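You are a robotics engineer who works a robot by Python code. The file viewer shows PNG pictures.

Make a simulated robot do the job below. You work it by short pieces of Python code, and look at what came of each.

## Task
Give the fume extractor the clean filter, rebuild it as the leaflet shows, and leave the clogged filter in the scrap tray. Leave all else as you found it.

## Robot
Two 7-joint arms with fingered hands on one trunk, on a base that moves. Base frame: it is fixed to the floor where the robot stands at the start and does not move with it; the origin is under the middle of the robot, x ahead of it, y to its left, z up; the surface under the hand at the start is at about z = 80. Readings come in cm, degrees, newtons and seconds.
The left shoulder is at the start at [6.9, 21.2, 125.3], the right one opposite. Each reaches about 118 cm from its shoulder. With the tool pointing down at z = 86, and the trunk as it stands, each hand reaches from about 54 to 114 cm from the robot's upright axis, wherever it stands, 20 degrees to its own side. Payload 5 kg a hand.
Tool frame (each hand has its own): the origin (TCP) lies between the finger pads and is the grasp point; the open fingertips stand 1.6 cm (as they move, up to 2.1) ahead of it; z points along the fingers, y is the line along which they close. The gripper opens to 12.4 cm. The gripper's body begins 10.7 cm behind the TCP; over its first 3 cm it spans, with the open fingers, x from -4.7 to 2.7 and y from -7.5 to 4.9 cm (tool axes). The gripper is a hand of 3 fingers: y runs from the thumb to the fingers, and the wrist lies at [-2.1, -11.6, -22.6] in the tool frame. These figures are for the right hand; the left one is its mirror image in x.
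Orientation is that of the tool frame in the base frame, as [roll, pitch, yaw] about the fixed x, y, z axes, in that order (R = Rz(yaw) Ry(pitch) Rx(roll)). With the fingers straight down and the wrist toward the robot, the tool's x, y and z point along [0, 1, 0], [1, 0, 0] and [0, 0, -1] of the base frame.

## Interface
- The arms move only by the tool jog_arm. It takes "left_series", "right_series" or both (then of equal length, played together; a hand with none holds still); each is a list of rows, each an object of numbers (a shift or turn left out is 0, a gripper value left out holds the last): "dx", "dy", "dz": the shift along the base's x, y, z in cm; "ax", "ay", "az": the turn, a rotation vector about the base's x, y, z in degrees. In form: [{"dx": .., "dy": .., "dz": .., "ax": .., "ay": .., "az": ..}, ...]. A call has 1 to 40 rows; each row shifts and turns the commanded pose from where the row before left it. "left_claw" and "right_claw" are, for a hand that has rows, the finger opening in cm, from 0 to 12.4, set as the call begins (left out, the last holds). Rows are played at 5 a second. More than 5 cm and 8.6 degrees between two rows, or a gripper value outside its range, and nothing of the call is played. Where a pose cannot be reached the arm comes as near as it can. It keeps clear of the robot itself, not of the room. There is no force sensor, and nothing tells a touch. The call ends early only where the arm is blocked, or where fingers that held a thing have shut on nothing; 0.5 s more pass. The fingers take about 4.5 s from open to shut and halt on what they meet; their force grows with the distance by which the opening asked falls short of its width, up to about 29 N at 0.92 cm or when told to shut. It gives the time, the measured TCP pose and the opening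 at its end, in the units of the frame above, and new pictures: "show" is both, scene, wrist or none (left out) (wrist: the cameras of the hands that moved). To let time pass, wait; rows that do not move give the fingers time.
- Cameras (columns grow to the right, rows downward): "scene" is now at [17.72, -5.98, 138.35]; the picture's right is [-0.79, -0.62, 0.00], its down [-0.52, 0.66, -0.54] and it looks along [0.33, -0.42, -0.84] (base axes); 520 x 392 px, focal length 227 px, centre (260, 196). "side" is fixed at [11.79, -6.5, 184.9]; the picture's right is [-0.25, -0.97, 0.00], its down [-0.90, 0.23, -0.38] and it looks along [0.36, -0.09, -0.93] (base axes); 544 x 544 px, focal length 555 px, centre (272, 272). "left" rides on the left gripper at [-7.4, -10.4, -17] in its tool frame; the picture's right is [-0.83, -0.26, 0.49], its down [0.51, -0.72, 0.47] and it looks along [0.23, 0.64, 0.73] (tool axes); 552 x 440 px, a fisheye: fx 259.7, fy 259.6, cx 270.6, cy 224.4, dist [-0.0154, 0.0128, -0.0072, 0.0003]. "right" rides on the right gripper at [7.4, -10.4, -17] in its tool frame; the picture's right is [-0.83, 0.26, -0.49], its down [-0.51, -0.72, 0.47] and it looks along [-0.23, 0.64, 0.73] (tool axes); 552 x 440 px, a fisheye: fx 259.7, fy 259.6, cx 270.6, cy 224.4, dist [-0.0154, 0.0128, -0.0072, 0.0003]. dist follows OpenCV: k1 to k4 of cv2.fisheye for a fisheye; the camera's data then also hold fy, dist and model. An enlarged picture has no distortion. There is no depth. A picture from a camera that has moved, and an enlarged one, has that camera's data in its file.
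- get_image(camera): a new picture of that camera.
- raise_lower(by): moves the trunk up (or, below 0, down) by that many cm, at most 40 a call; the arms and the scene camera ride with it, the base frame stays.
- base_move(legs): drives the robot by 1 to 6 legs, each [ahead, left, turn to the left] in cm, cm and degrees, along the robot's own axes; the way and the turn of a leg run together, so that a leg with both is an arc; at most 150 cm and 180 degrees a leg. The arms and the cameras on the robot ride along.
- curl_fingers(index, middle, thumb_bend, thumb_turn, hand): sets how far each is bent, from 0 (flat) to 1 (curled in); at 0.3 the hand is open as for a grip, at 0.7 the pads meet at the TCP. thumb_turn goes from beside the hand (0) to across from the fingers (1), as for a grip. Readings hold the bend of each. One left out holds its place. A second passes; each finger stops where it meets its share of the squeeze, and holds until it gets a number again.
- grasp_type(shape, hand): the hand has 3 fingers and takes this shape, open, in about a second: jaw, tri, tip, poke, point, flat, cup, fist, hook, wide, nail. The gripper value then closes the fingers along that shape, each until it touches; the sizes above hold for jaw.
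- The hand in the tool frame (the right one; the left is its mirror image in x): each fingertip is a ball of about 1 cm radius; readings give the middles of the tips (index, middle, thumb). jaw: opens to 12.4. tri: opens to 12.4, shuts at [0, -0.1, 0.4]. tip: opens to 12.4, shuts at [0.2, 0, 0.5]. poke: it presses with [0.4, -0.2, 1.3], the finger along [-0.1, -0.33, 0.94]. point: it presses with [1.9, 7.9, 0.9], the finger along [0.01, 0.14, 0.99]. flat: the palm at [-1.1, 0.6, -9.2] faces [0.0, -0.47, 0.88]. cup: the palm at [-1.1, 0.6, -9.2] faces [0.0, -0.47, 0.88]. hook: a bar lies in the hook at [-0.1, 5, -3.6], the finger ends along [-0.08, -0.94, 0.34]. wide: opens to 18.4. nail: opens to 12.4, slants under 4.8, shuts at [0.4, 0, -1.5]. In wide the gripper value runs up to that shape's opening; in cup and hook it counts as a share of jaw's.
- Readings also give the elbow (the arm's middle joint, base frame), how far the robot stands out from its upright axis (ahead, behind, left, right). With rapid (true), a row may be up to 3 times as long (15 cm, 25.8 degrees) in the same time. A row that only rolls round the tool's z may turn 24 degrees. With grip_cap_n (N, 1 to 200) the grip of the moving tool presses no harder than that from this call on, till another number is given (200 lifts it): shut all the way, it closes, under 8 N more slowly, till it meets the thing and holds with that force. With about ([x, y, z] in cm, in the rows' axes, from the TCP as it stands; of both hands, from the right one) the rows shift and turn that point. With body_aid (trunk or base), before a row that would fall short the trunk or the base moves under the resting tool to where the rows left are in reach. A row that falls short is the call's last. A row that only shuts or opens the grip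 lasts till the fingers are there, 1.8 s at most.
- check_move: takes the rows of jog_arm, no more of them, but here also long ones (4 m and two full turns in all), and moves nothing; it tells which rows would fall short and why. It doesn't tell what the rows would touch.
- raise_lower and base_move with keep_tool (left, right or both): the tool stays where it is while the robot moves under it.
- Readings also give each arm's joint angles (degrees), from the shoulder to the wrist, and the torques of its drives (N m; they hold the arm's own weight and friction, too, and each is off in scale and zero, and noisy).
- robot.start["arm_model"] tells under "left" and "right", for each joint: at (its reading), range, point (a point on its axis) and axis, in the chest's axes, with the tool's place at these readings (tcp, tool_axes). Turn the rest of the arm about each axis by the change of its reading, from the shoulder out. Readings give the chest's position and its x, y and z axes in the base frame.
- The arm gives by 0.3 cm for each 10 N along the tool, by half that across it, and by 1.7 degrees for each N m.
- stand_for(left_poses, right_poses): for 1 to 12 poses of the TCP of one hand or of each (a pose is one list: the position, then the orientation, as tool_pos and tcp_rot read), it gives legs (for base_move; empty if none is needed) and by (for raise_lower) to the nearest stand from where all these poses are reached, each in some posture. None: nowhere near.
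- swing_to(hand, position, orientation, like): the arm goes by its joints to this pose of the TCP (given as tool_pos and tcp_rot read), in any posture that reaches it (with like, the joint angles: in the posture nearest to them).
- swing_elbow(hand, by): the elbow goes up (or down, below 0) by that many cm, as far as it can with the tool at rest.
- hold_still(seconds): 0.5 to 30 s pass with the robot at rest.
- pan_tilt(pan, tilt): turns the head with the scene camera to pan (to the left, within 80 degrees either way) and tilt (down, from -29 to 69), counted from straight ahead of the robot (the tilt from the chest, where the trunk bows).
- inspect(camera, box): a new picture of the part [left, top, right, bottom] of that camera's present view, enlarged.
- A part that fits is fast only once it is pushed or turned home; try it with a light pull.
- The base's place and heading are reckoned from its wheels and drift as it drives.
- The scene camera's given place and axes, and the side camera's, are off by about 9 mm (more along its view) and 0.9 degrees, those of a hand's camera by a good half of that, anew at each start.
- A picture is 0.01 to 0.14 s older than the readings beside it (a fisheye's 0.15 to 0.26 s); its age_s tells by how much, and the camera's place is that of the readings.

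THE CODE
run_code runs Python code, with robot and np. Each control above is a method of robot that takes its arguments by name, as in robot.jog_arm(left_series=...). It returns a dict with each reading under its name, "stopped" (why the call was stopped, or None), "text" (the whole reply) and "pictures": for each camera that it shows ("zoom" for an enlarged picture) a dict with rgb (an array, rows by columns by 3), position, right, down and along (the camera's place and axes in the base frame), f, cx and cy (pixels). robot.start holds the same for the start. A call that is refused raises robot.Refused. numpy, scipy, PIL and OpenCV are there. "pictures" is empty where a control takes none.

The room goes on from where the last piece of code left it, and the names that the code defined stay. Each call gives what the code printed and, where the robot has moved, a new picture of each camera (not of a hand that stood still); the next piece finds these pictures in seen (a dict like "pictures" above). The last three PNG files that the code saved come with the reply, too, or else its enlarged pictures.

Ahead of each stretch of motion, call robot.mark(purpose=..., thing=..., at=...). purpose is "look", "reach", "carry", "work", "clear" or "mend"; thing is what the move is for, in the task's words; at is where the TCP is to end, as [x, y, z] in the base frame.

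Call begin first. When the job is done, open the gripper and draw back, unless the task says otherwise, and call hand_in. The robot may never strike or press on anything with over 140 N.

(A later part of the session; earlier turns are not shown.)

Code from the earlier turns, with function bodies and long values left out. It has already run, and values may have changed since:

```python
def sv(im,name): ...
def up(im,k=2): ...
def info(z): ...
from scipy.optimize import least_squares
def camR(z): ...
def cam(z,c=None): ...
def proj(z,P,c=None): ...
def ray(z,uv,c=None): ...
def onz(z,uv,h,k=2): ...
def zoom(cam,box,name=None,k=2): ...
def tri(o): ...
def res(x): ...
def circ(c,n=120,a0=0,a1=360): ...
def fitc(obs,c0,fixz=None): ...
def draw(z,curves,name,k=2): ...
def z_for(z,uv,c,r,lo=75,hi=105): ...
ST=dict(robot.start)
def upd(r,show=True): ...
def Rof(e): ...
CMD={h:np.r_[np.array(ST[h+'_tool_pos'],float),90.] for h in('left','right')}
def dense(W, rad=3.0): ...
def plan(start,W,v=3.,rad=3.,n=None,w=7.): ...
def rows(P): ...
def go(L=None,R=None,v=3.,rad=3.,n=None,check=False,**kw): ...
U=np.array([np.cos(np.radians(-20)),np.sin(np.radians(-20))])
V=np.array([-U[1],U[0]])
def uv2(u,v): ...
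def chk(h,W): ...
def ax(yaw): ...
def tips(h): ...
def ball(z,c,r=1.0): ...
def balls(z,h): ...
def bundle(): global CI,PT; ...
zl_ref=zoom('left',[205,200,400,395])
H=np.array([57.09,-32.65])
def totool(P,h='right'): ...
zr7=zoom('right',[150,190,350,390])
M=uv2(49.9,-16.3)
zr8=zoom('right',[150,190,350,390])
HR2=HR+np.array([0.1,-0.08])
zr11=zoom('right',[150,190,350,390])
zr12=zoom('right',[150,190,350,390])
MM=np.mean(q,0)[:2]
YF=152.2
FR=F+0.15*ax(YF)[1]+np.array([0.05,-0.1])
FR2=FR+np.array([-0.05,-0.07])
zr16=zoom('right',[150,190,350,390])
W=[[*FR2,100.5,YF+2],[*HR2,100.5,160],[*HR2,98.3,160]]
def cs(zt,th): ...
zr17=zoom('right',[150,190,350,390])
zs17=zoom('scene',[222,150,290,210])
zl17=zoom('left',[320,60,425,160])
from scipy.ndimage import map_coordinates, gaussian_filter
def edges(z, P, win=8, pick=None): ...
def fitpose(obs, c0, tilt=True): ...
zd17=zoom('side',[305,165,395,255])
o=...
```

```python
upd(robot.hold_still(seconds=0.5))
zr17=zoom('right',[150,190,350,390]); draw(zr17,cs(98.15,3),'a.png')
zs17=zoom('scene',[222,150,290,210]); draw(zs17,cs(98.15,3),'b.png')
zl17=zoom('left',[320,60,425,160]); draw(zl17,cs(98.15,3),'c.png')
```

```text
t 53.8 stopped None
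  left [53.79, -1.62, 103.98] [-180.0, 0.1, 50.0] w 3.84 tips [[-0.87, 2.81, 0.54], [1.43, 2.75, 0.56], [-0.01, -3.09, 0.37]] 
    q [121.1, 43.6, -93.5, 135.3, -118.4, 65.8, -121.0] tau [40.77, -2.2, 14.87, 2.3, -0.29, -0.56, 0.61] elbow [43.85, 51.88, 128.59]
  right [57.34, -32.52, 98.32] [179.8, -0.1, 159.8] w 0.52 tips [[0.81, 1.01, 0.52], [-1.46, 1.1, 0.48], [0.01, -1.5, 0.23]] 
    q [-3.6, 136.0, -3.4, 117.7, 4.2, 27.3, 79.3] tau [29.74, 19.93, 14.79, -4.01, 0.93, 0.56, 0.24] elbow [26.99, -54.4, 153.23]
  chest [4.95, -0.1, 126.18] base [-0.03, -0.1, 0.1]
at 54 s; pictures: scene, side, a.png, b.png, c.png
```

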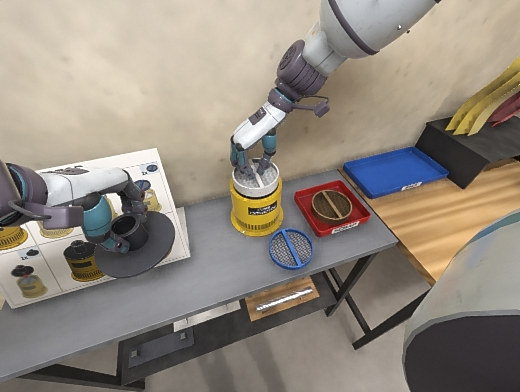

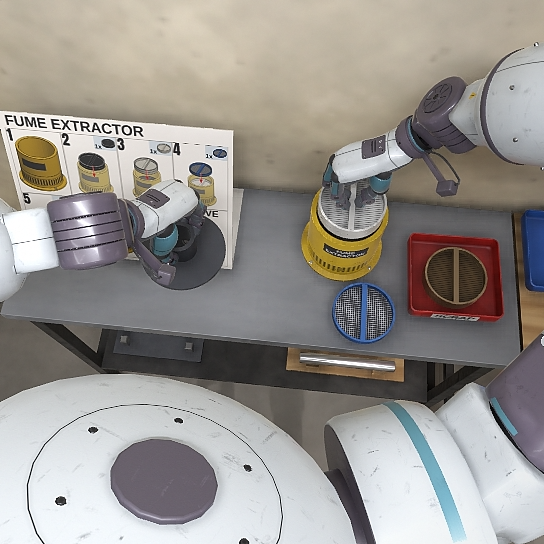

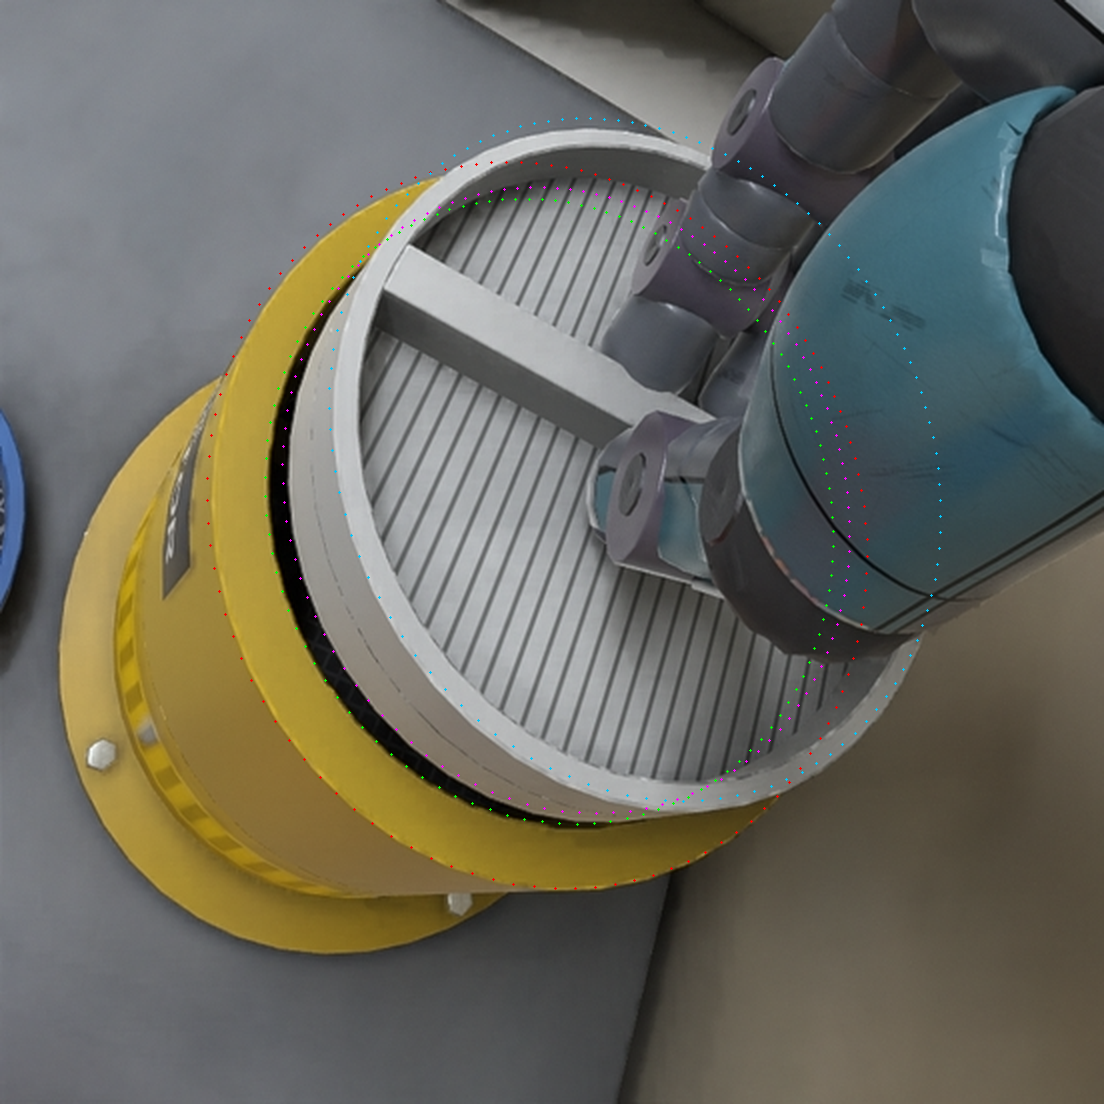

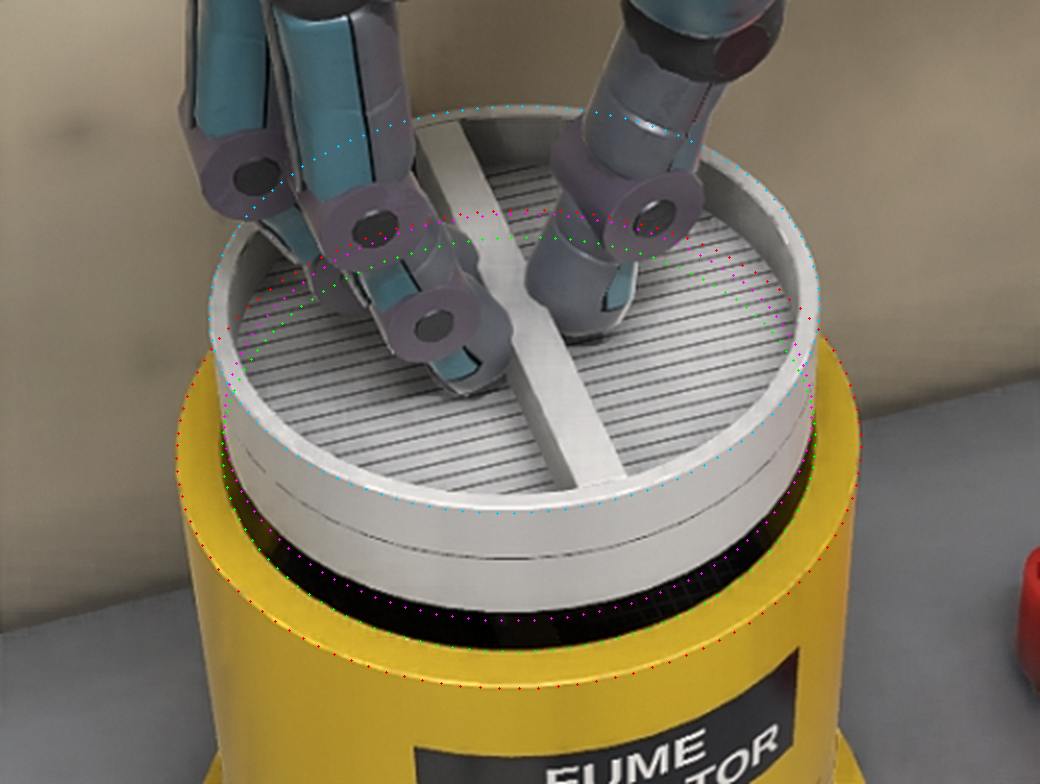

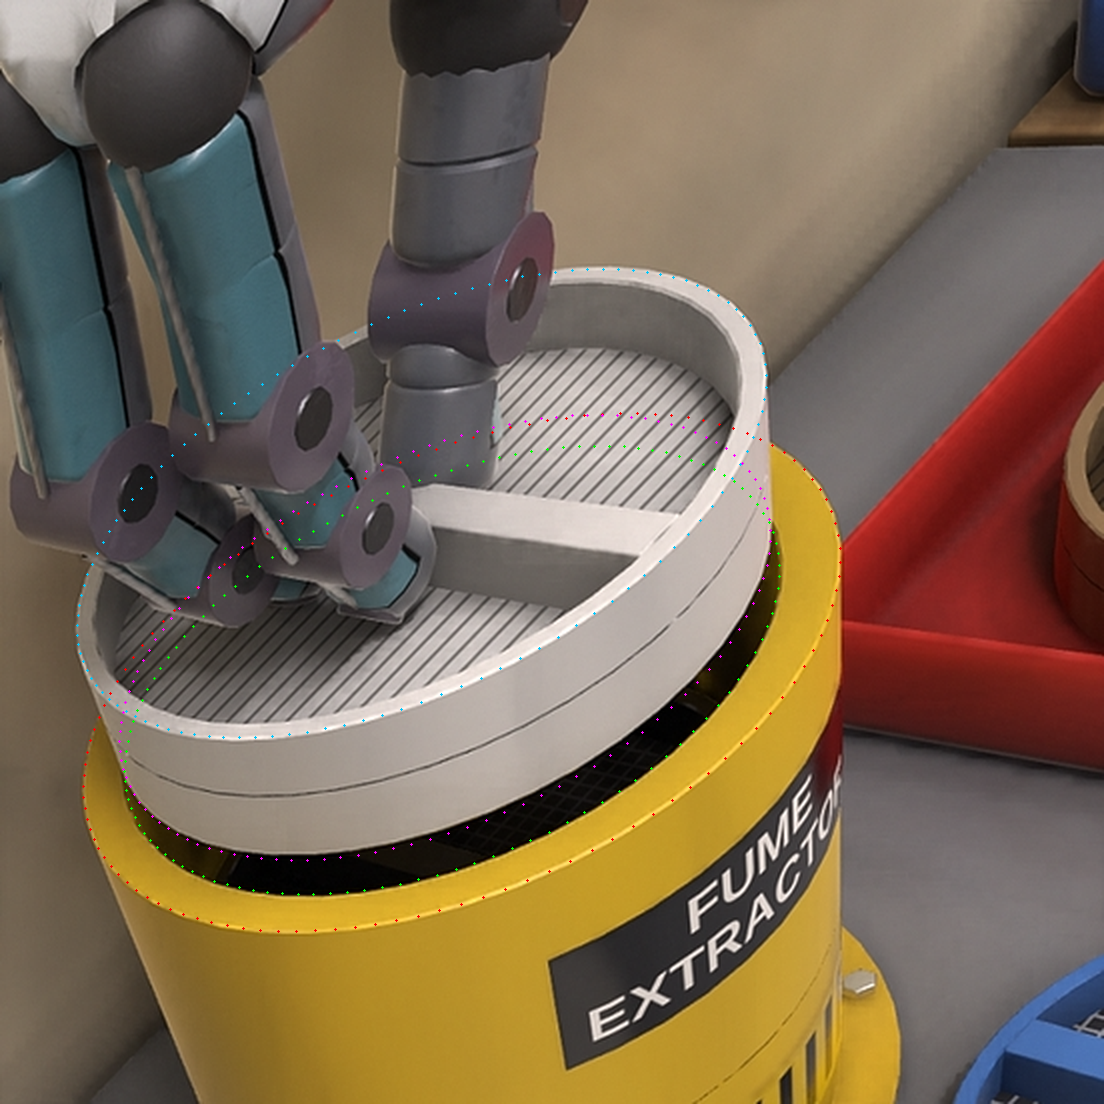

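```python
HR3=HR2+np.array([-0.03,0.02])
r=go(R=[[*HR3,96.6,160]],v=0.8)
if ST['right_tool_pos'][2]<96.85 and ST['right_joint torques'][0]>27 and not r['stopped']:
    r=go(R=[[*HR3,91.8,160]],v=0.9)
zr18=zoom('right',[150,190,350,390]); sv(np.hstack([zr11['rgb'],zr18['rgb']]),'a.png')
zs18=zoom('scene',[222,150,290,210]); draw(zs18,[circ([*H,91.7,5.73])],'b.png')
```

```text
t 54.9 stopped None
  left [53.79, -1.62, 103.98] [-180.0, 0.1, 50.0] w 3.84 tips [[-0.87, 2.81, 0.54], [1.43, 2.75, 0.56], [-0.11, -3.09, 0.24]] 
    q [121.2, 43.6, -93.5, 135.3, -118.4, 65.9, -121.0] tau [40.51, -2.29, 14.12, 2.25, -0.17, -0.68, 0.59] elbow [43.85, 51.88, 128.59]
  right [57.28, -32.54, 96.51] [179.8, -0.2, 159.8] w 0.62 tips [[0.81, 1.01, 0.52], [-1.48, 1.12, 0.4], [0.01, -1.5, 0.23]] 
    q [-6.0, 135.1, -2.5, 117.4, 4.0, 26.0, 78.3] tau [29.49, 18.81, 15.29, -4.08, 0.93, 0.48, 0.15] elbow [27.8, -55.15, 151.93]
  chest [4.95, -0.1, 126.18] base [-0.03, -0.1, 0.1]
t 56.8 stopped None
  left [53.77, -1.61, 103.99] [-180.0, 0.1, 50.0] w 3.83 tips [[-0.85, 2.79, 0.55], [1.43, 2.75, 0.56], [0.0, -3.17, 0.28]] 
    q [121.1, 43.6, -93.5, 135.3, -118.4, 65.9, -121.0] tau [40.47, -2.17, 14.77, 1.92, -0.14, -0.61, 0.63] elbow [43.85, 51.88, 128.59]
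  right [57.1, -32.45, 91.75] [179.7, -0.2, 159.8] w 0.66 tips [[0.81, 1.01, 0.52], [-1.48, 1.12, 0.4], [0.01, -1.5, 0.23]] 
    q [-12.3, 132.8, 0.0, 116.3, 3.5, 22.8, 75.9] tau [29.0, 17.38, 13.89, -2.44, 0.77, 0.49, 0.1] elbow [29.92, -56.32, 148.46]
  chest [4.92, -0.09, 126.19] base [-0.03, -0.1, 0.1]
at 57 s; pictures: scene, right, side, a.png, b.png
```

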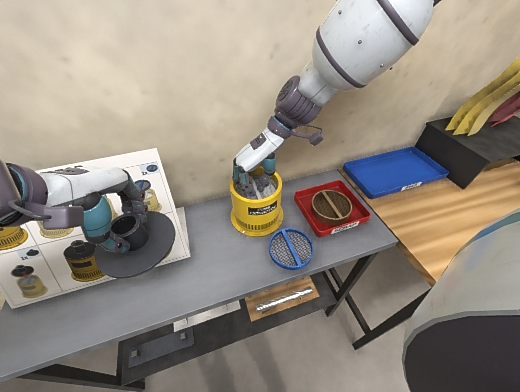

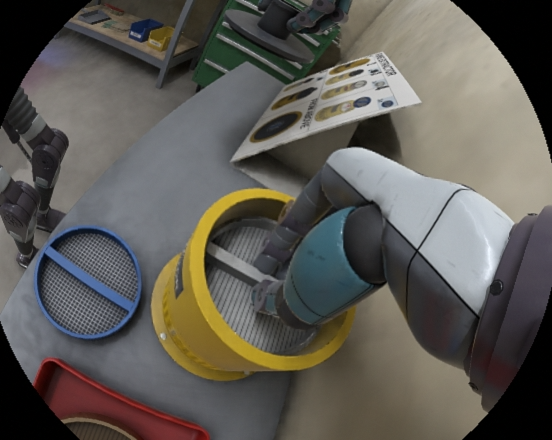

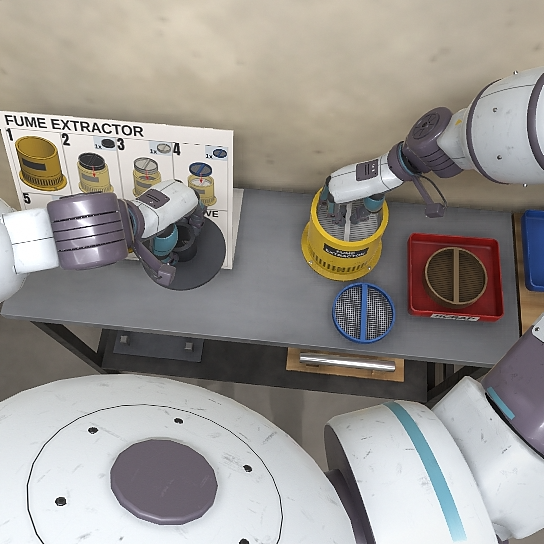

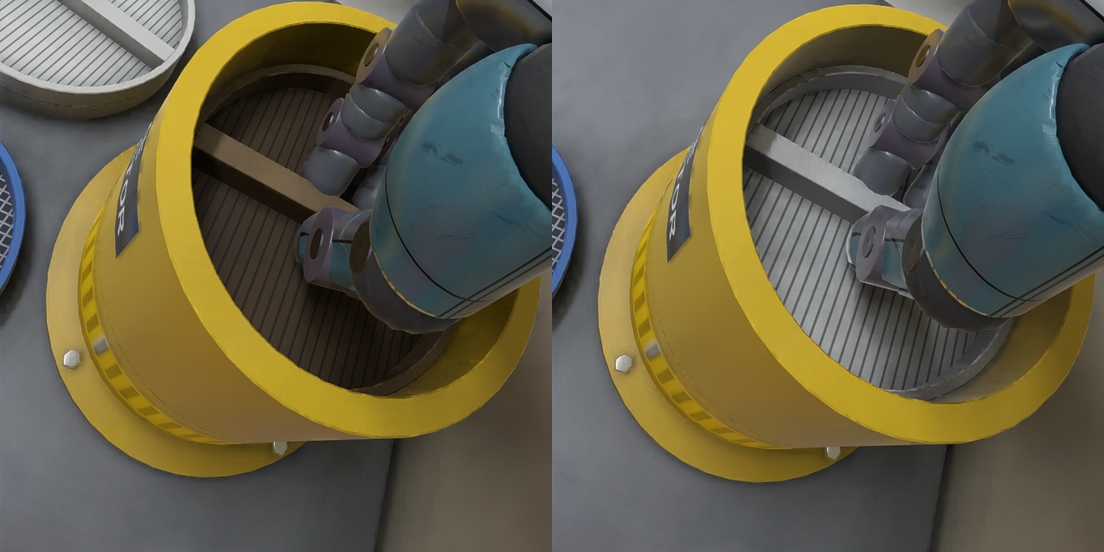

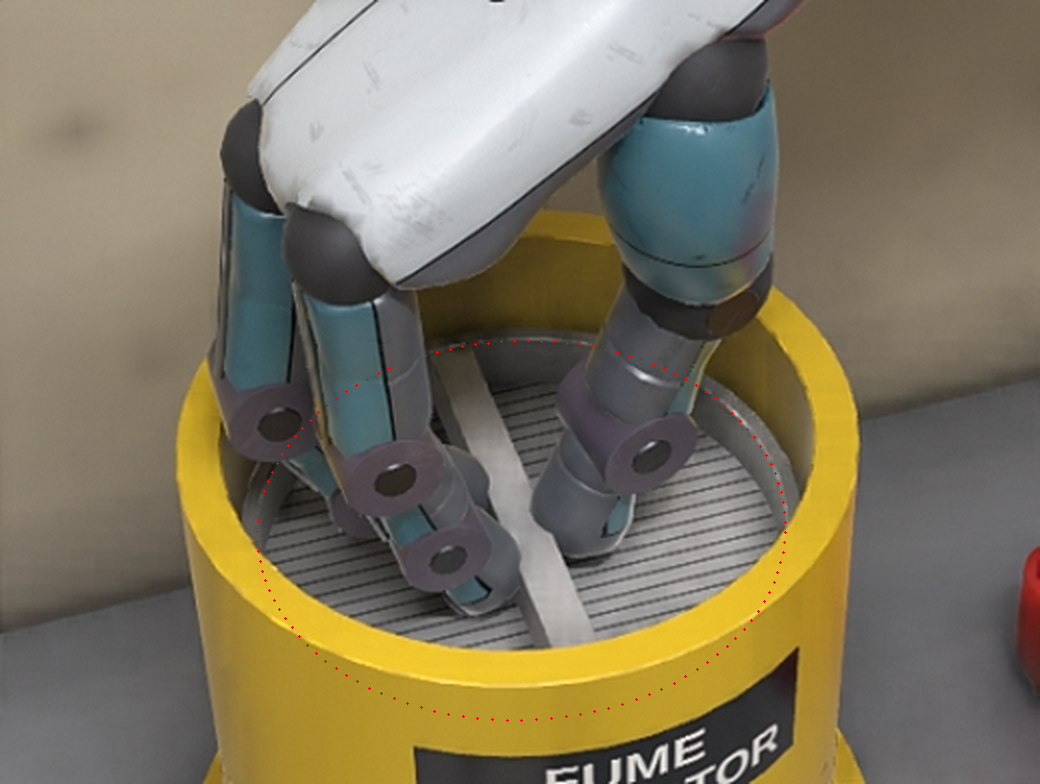

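```python
MR=M+np.array([0.0,0.0])
W=[[*HR3,99,160],[*MR,99,160],[*MR,84.6,160]]
txt=robot.check_move(right_series=rows(plan(CMD['right'],W,3,[2.2,6])))['text']; print(txt)
if 'every row' in txt:
    robot.mark(purpose="clear",thing="clean filter",at=[*HR3,91.8])
    r=upd(robot.jog_arm(right_series=[{},{},{}],right_claw=2.3))
    robot.mark(purpose="reach",thing="blue mesh",at=[*MR,81.85])
    r=go(R=W,v=3,rad=[2.2,6])
    zr19=zoom('right',[150,190,350,390]); draw(zr19,[circ([*MM,81.75,6.12]),balls(zr19,'right')],'a.png')
    zd19=zoom('side',[305,170,395,260]); draw(zd19,[circ([*H,91.7,5.73])],'b.png')
    print('tips rel mesh (u,v)',np.round([((t[:2]-MM)@U,(t[:2]-MM)@V) for t in tips('right')],2))
```

```text
every row is in reach
right fingertips at the last pose, as now bent (base frame): [[40.9, -31.0, 84.0], [43.1, -31.7, 84.1], [40.8, -33.6, 84.2]]
t 59.5 stopped None
  left [53.76, -1.59, 104.0] [-180.0, 0.1, 50.0] w 3.73 tips [[-0.85, 2.79, 0.55], [1.53, 2.79, 0.45], [0.03, -3.2, 0.34]] 
    q [121.1, 43.6, -93.5, 135.3, -118.4, 65.8, -121.0] tau [40.65, -0.99, 15.4, 2.14, -0.23, -0.58, 0.53] elbow [43.85, 51.88, 128.59]
  right [57.26, -32.45, 91.98] [179.8, -0.1, 159.7] w 2.24 tips [[0.79, 2.18, 0.42], [-1.52, 2.0, 0.42], [0.06, -2.44, 0.39]] 
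    q [-12.2, 132.9, 0.0, 116.4, 3.5, 22.6, 75.9] tau [28.87, 18.03, 12.74, -2.17, 0.74, 0.39, 0.14] elbow [29.86, -55.97, 148.54]
  chest [4.9, -0.07, 126.19] base [-0.03, -0.1, 0.1]
t 63.1 stopped None
  left [53.79, -1.63, 103.98] [-180.0, 0.1, 50.0] w 3.78 tips [[-0.8, 2.8, 0.51], [1.4, 2.69, 0.38], [-0.03, -3.1, 0.46]] 
    q [121.1, 43.6, -93.5, 135.3, -118.5, 65.8, -121.0] tau [39.74, -1.82, 14.85, 2.02, -0.36, -0.58, 0.47] elbow [43.85, 51.88, 128.59]
  right [41.4, -32.15, 84.42] [-180.0, 0.0, 160.0] w 2.35 tips [[0.8, 2.12, 0.53], [-1.44, 2.09, 0.5], [-0.04, -2.19, 0.44]] 
    q [-7.3, 121.9, -14.6, 132.7, -5.7, 8.1, 69.0] tau [21.82, 21.1, 11.85, 2.42, 0.59, 0.69, 0.15] elbow [23.27, -62.21, 143.72]
  chest [4.93, -0.11, 126.23] base [-0.03, -0.1, 0.1]
tips rel mesh (u,v) [[-0.78  2.36]
 [ 1.46  2.33]
 [ 0.06 -1.95]]
at 63 s; pictures: scene, right, side, a.png, b.png
```

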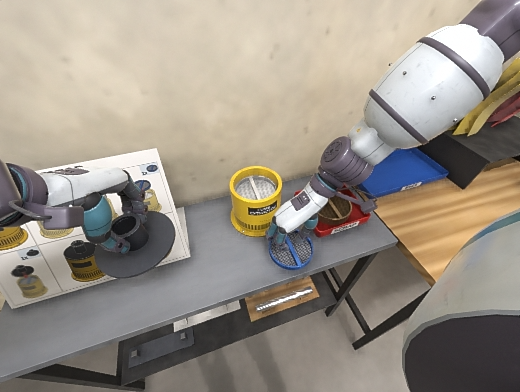

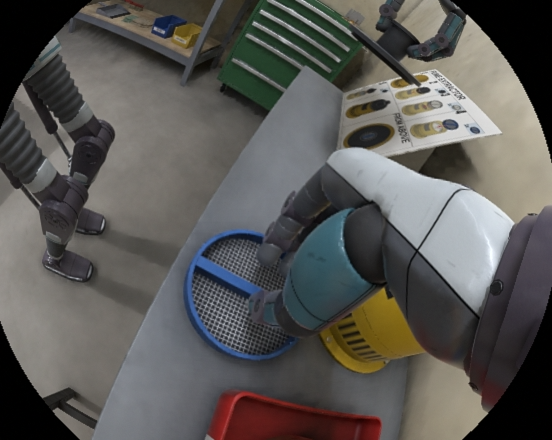

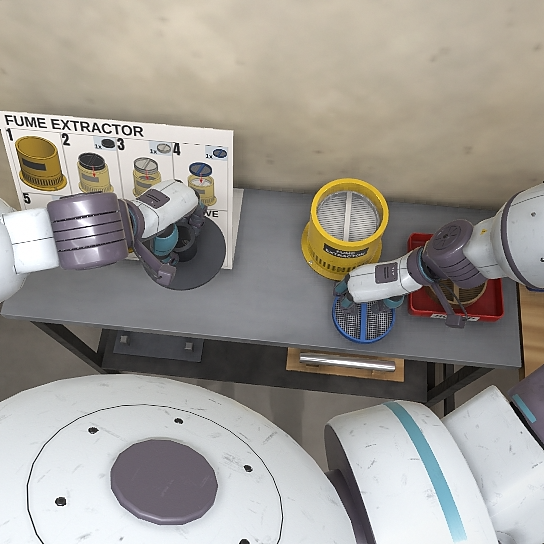

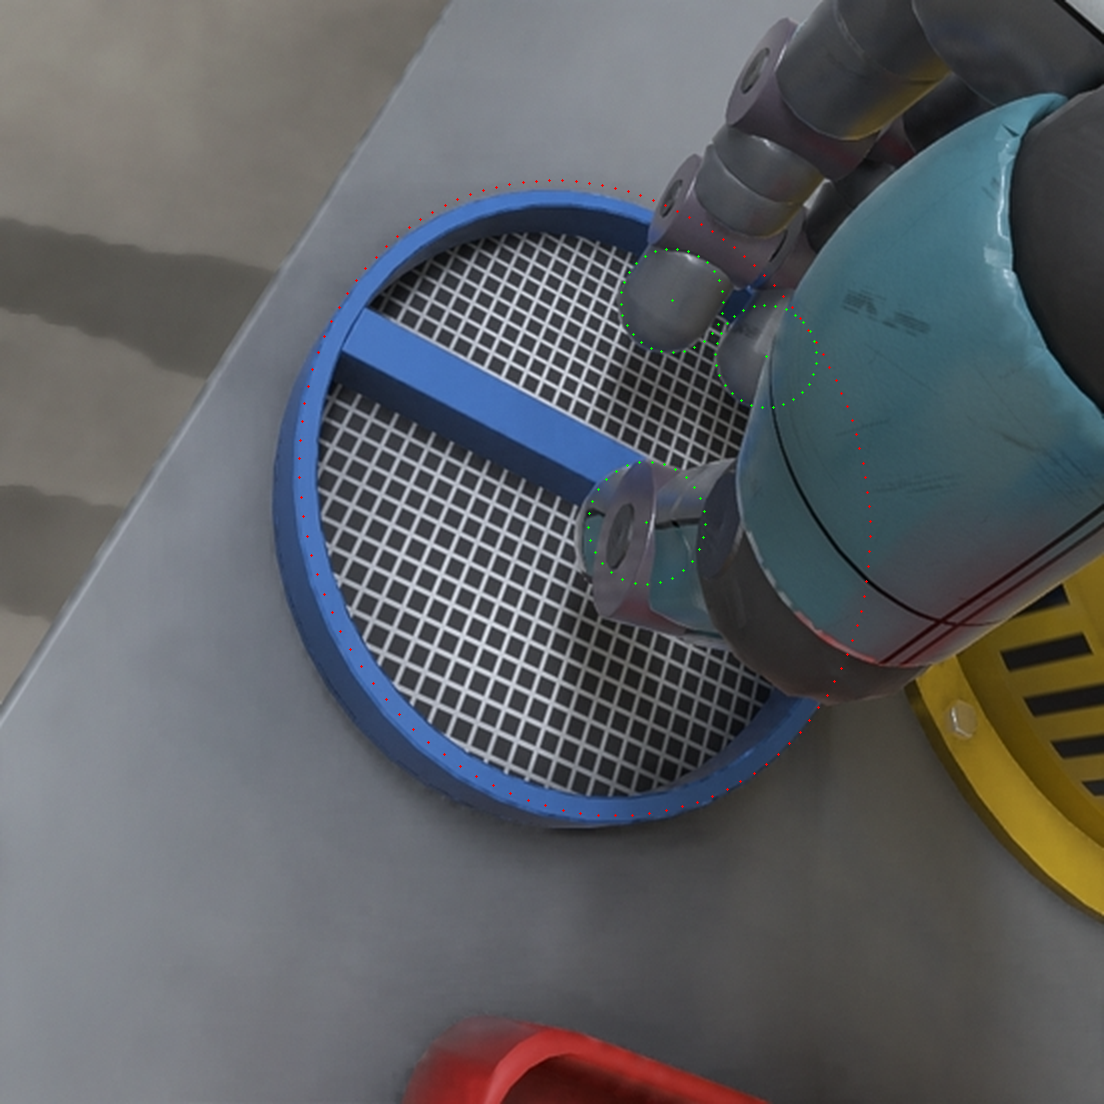

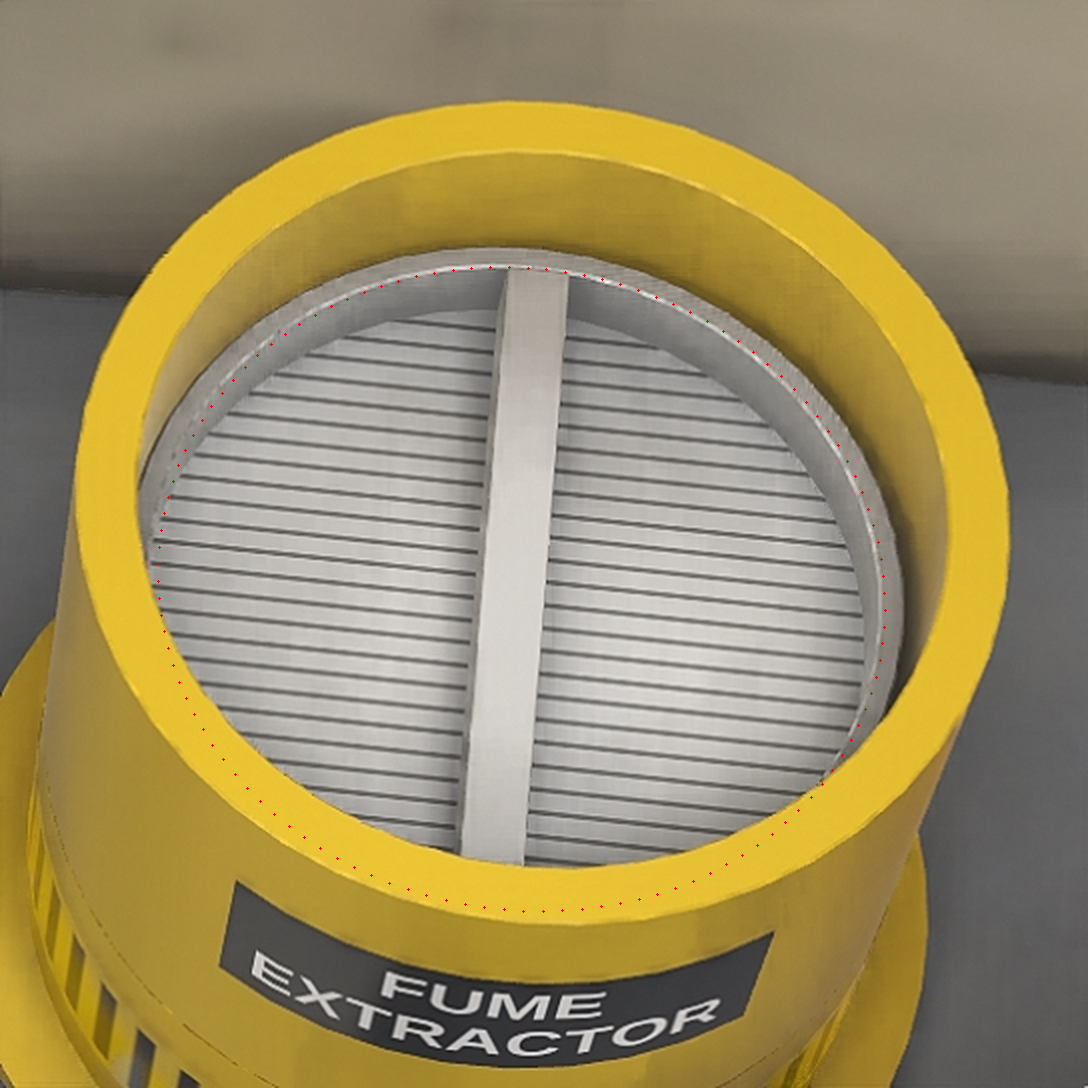

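```python
r=go(R=[[*MR,81.87,160]],v=1.3)
r=upd(robot.jog_arm(right_series=[{}],right_claw=0.0,grip_cap_n=15))
zr20=zoom('right',[150,190,350,390])
HR4=HR2+np.array([-0.05,0.0])
W=[[*MR,99.2,160],[*HR4,99.2,160],[*HR4,97.0,160]]
txt=robot.check_move(right_series=rows(plan(CMD['right'],W,2.6,[3,2])))['text']; print(txt)
if 'every row' in txt and 0.35<ST['right_width']<1.2:
    robot.mark(purpose="carry",thing="blue mesh",at=[*HR4,93.6])
    r=go(R=W,v=2.6,rad=[3,2])
    upd(robot.hold_still(seconds=0.5),False)
    zr21=zoom('right',[150,190,350,390]); sv(up((zr8['rgb']*0.5+zr21['rgb']*0.5).astype(np.uint8)),'a.png')
    zs21=zoom('scene',[222,150,290,210]); draw(zs21,cs(96.85,1.7),'b.png')
    zl21=zoom('left',[320,60,425,160]); draw(zl21,cs(96.85,1.7),'c.png')
```

```text
t 64.2 stopped None
  left [53.67, -1.54, 103.95] [179.9, 0.0, 50.0] w 3.79 tips [[-0.8, 2.8, 0.51], [1.4, 2.69, 0.38], [-0.03, -3.1, 0.46]] 
    q [121.1, 43.6, -93.6, 135.3, -118.5, 65.8, -121.0] tau [39.6, -1.09, 15.2, 1.0, -0.21, -0.62, 0.46] elbow [43.85, 51.88, 128.59]
  right [41.36, -32.28, 81.97] [-179.8, 0.0, 160.2] w 2.42 tips [[0.84, 1.94, 0.43], [-1.44, 2.09, 0.5], [0.04, -2.24, 0.42]] 
    q [-12.6, 120.4, -11.5, 131.0, -6.3, 6.7, 67.9] tau [19.87, 19.7, 9.58, 2.18, 0.56, 0.33, 0.11] elbow [24.32, -62.81, 141.55]
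  chest [4.99, 0.07, 126.17] base [-0.04, -0.1, 0.1]
t 65.7 stopped None
  left [53.72, -1.55, 103.94] [-180.0, 0.1, 50.0] w 3.79 tips [[-0.95, 2.71, 0.54], [1.4, 2.69, 0.38], [0.09, -3.1, 0.33]] 
    q [121.1, 43.6, -93.5, 135.3, -118.5, 65.8, -121.0] tau [40.75, -1.47, 13.95, 1.54, -0.12, -0.73, 0.49] elbow [43.85, 51.88, 128.59]
  right [41.41, -32.27, 81.98] [-179.8, 0.1, 160.2] w 0.46 tips [[0.9, 1.02, 0.45], [-1.64, 1.15, 0.53], [-0.01, -1.5, 0.42]] 
    q [-12.6, 120.5, -11.5, 131.1, -6.3, 6.6, 67.9] tau [19.48, 18.84, 9.51, 1.89, 0.52, 0.52, 0.1] elbow [24.51, -62.79, 141.71]
  chest [5.04, 0.05, 126.16] base [-0.03, -0.1, 0.1]
every row is in reach
right fingertips at the last pose, as now bent (base frame): [[56.7, -31.4, 96.4], [59.1, -32.1, 96.4], [56.7, -34.0, 96.5]]
t 69.6 stopped None
  left [53.79, -1.68, 103.95] [-180.0, 0.1, 50.0] w 3.81 tips [[-0.95, 2.71, 0.54], [1.4, 2.69, 0.38], [0.07, -3.09, 0.4]] 
    q [121.1, 43.6, -93.5, 135.3, -118.5, 65.8, -121.0] tau [40.09, -1.0, 15.7, 1.63, -0.11, -0.67, 0.53] elbow [43.85, 51.88, 128.59]
  right [57.3, -32.67, 96.91] [-180.0, -0.1, 160.3] w 0.48 tips [[0.9, 1.02, 0.45], [-1.64, 1.15, 0.53], [-0.01, -1.5, 0.42]] 
    q [-5.5, 135.4, -2.8, 117.5, 3.6, 26.4, 78.6] tau [30.12, 18.5, 14.66, -3.51, 0.84, 0.53, 0.18] elbow [27.59, -54.98, 152.35]
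  chest [4.99, -0.0, 126.15] base [-0.03, -0.1, 0.1]
at 70 s; pictures: scene, right, side, a.png, b.png, c.png
```

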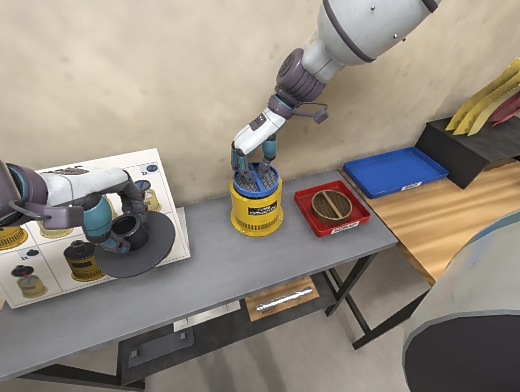

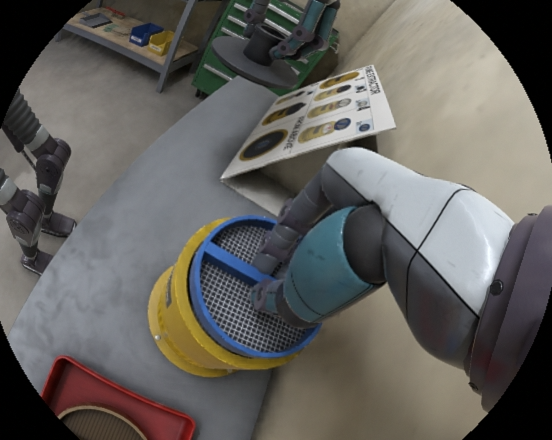

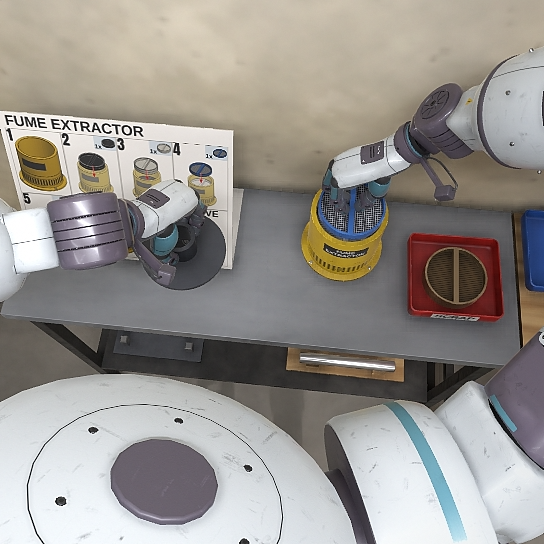

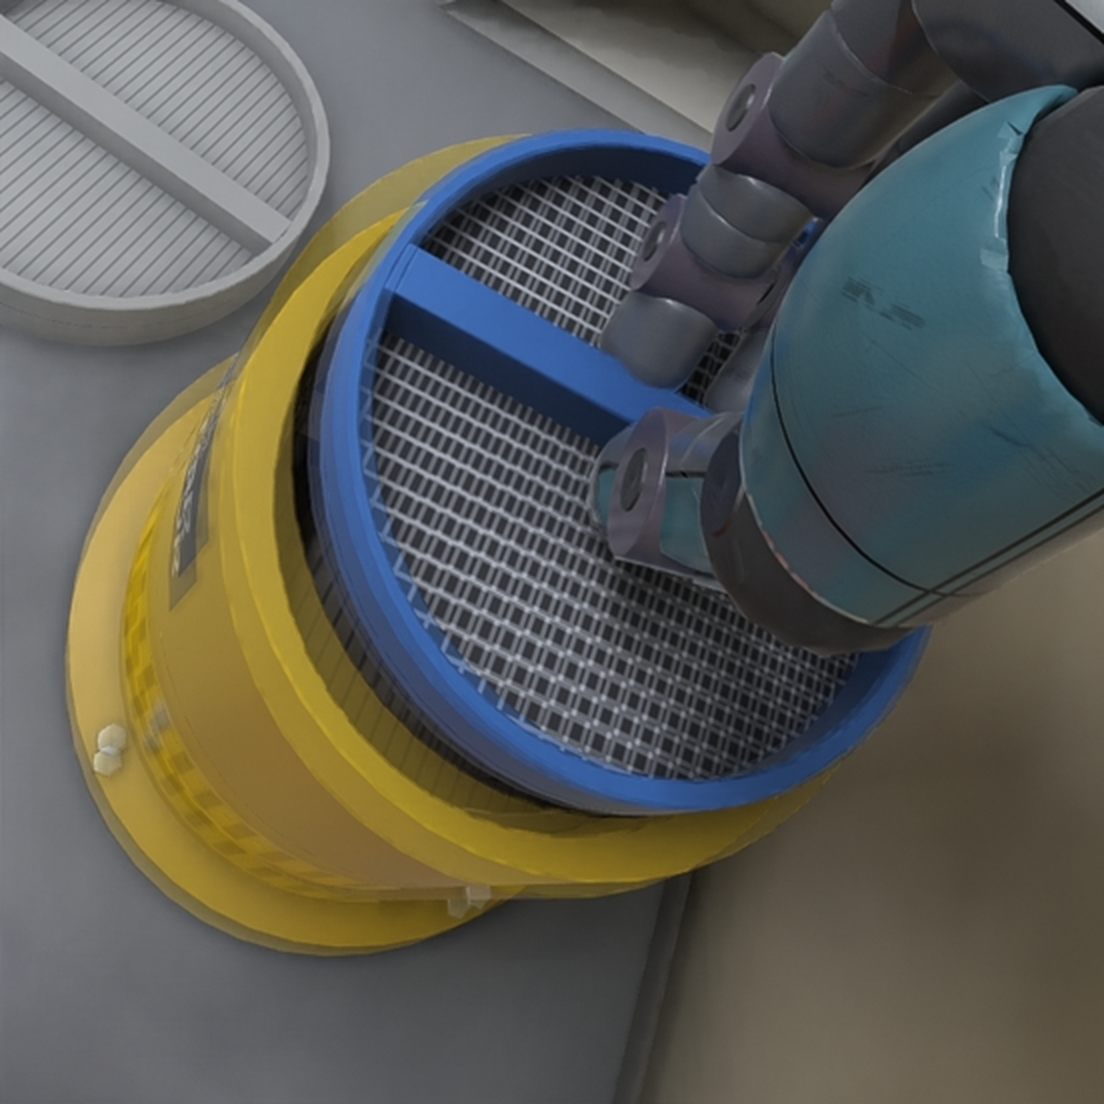

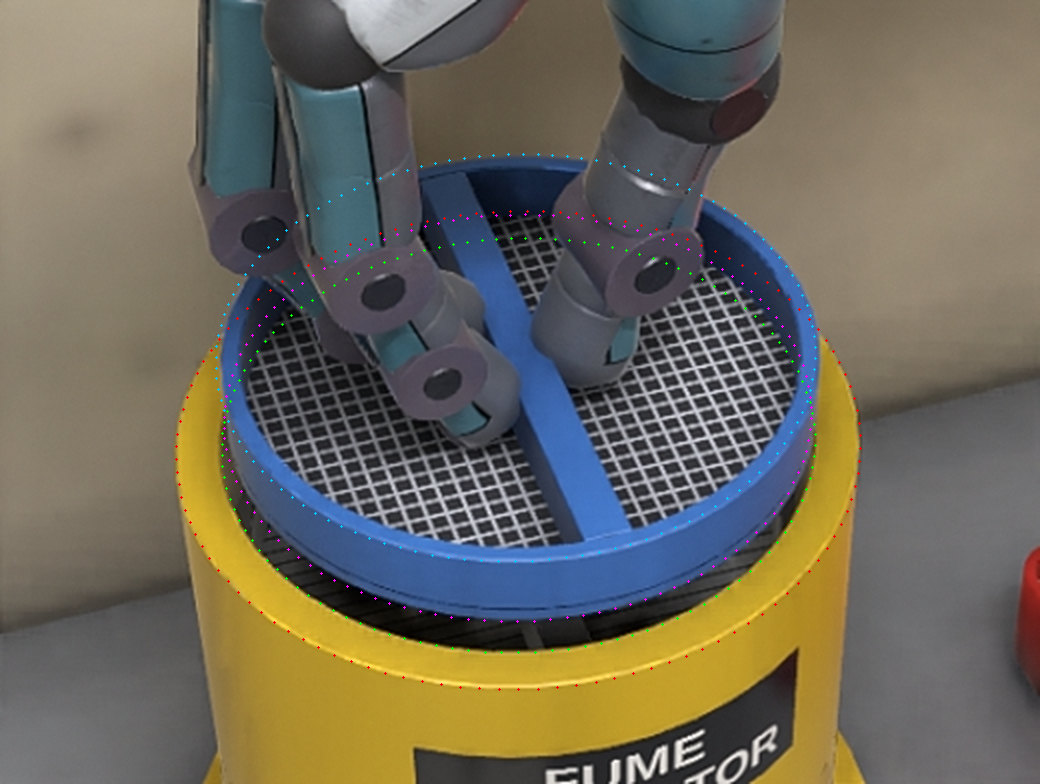

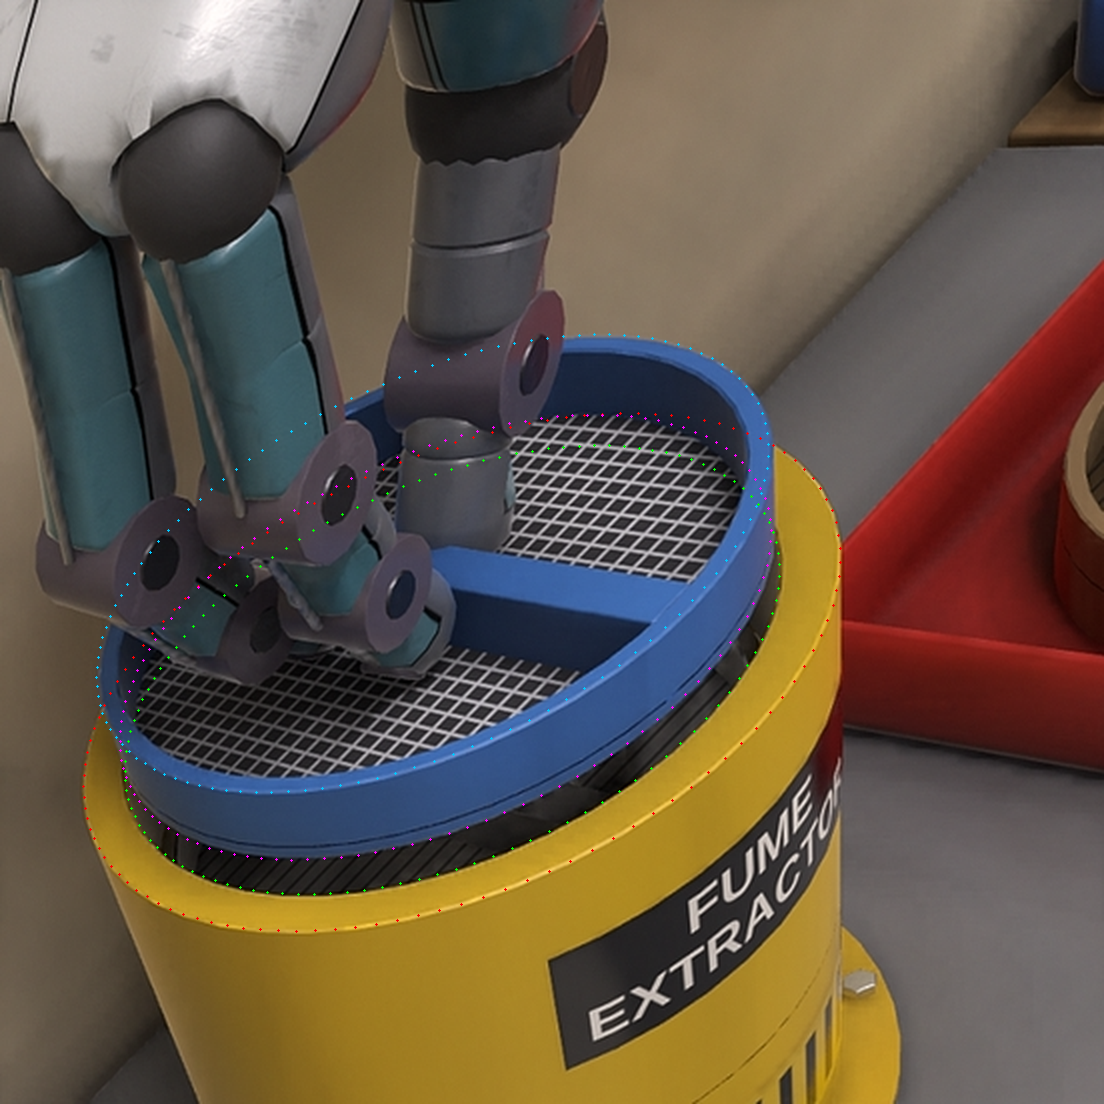

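```python
HR5=HR4+np.array([0.06,0.02])
r=go(R=[[*HR5,95.4,160]],v=0.8)
if ST['right_tool_pos'][2]<95.65 and ST['right_joint torques'][0]>27 and not r['stopped']:
    r=go(R=[[*HR5,93.58,160]],v=0.8)
zr22=zoom('right',[150,190,350,390]); sv(np.hstack([zr7['rgb'],zr22['rgb']]),'a.png')
zs22=zoom('scene',[222,150,290,210]); draw(zs22,[circ([*H,93.46,5.73])],'b.png')
z=zoom('left',[205,200,400,395]); sv(up((zl_ref['rgb']*0.5+z['rgb']*0.5).astype(np.uint8)),'c.png')
```

```text
t 71.1 stopped None
  left [53.8, -1.68, 103.94] [-180.0, 0.1, 50.0] w 3.81 tips [[-0.95, 2.71, 0.54], [1.4, 2.69, 0.38], [0.07, -3.09, 0.4]] 
    q [121.1, 43.6, -93.5, 135.3, -118.5, 65.8, -121.0] tau [40.52, -1.72, 15.4, 2.47, -0.23, -0.59, 0.54] elbow [43.85, 51.88, 128.59]
  right [57.34, -32.55, 95.31] [180.0, -0.1, 160.1] w 0.48 tips [[0.9, 1.02, 0.45], [-1.64, 1.15, 0.53], [-0.01, -1.5, 0.42]] 
    q [-7.6, 134.7, -1.9, 117.1, 3.4, 25.1, 77.9] tau [30.56, 18.43, 14.37, -3.24, 0.85, 0.64, 0.18] elbow [28.57, -55.12, 151.27]
  chest [5.0, -0.01, 126.15] base [-0.03, -0.1, 0.1]
t 72.3 stopped None
  left [53.78, -1.65, 103.96] [-180.0, 0.1, 50.0] w 3.76 tips [[-0.95, 2.71, 0.54], [1.47, 2.8, 0.56], [0.07, -3.09, 0.4]] 
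    q [121.1, 43.6, -93.5, 135.3, -118.5, 65.8, -121.0] tau [40.27, -2.18, 14.24, 2.54, -0.28, -0.68, 0.44] elbow [43.85, 51.88, 128.59]
  right [57.22, -32.7, 93.55] [-179.9, 0.0, 160.2] w 0.52 tips [[0.9, 1.02, 0.45], [-1.5, 1.16, 0.39], [0.09, -1.53, 0.35]] 
    q [-9.9, 133.9, -1.0, 116.7, 3.2, 24.0, 77.0] tau [28.93, 18.05, 12.81, -2.52, 0.69, 0.59, 0.19] elbow [29.25, -55.67, 150.18]
  chest [4.97, 0.04, 126.15] base [-0.03, -0.1, 0.1]
at 72 s; pictures: scene, right, side, a.png, b.png, c.png
```

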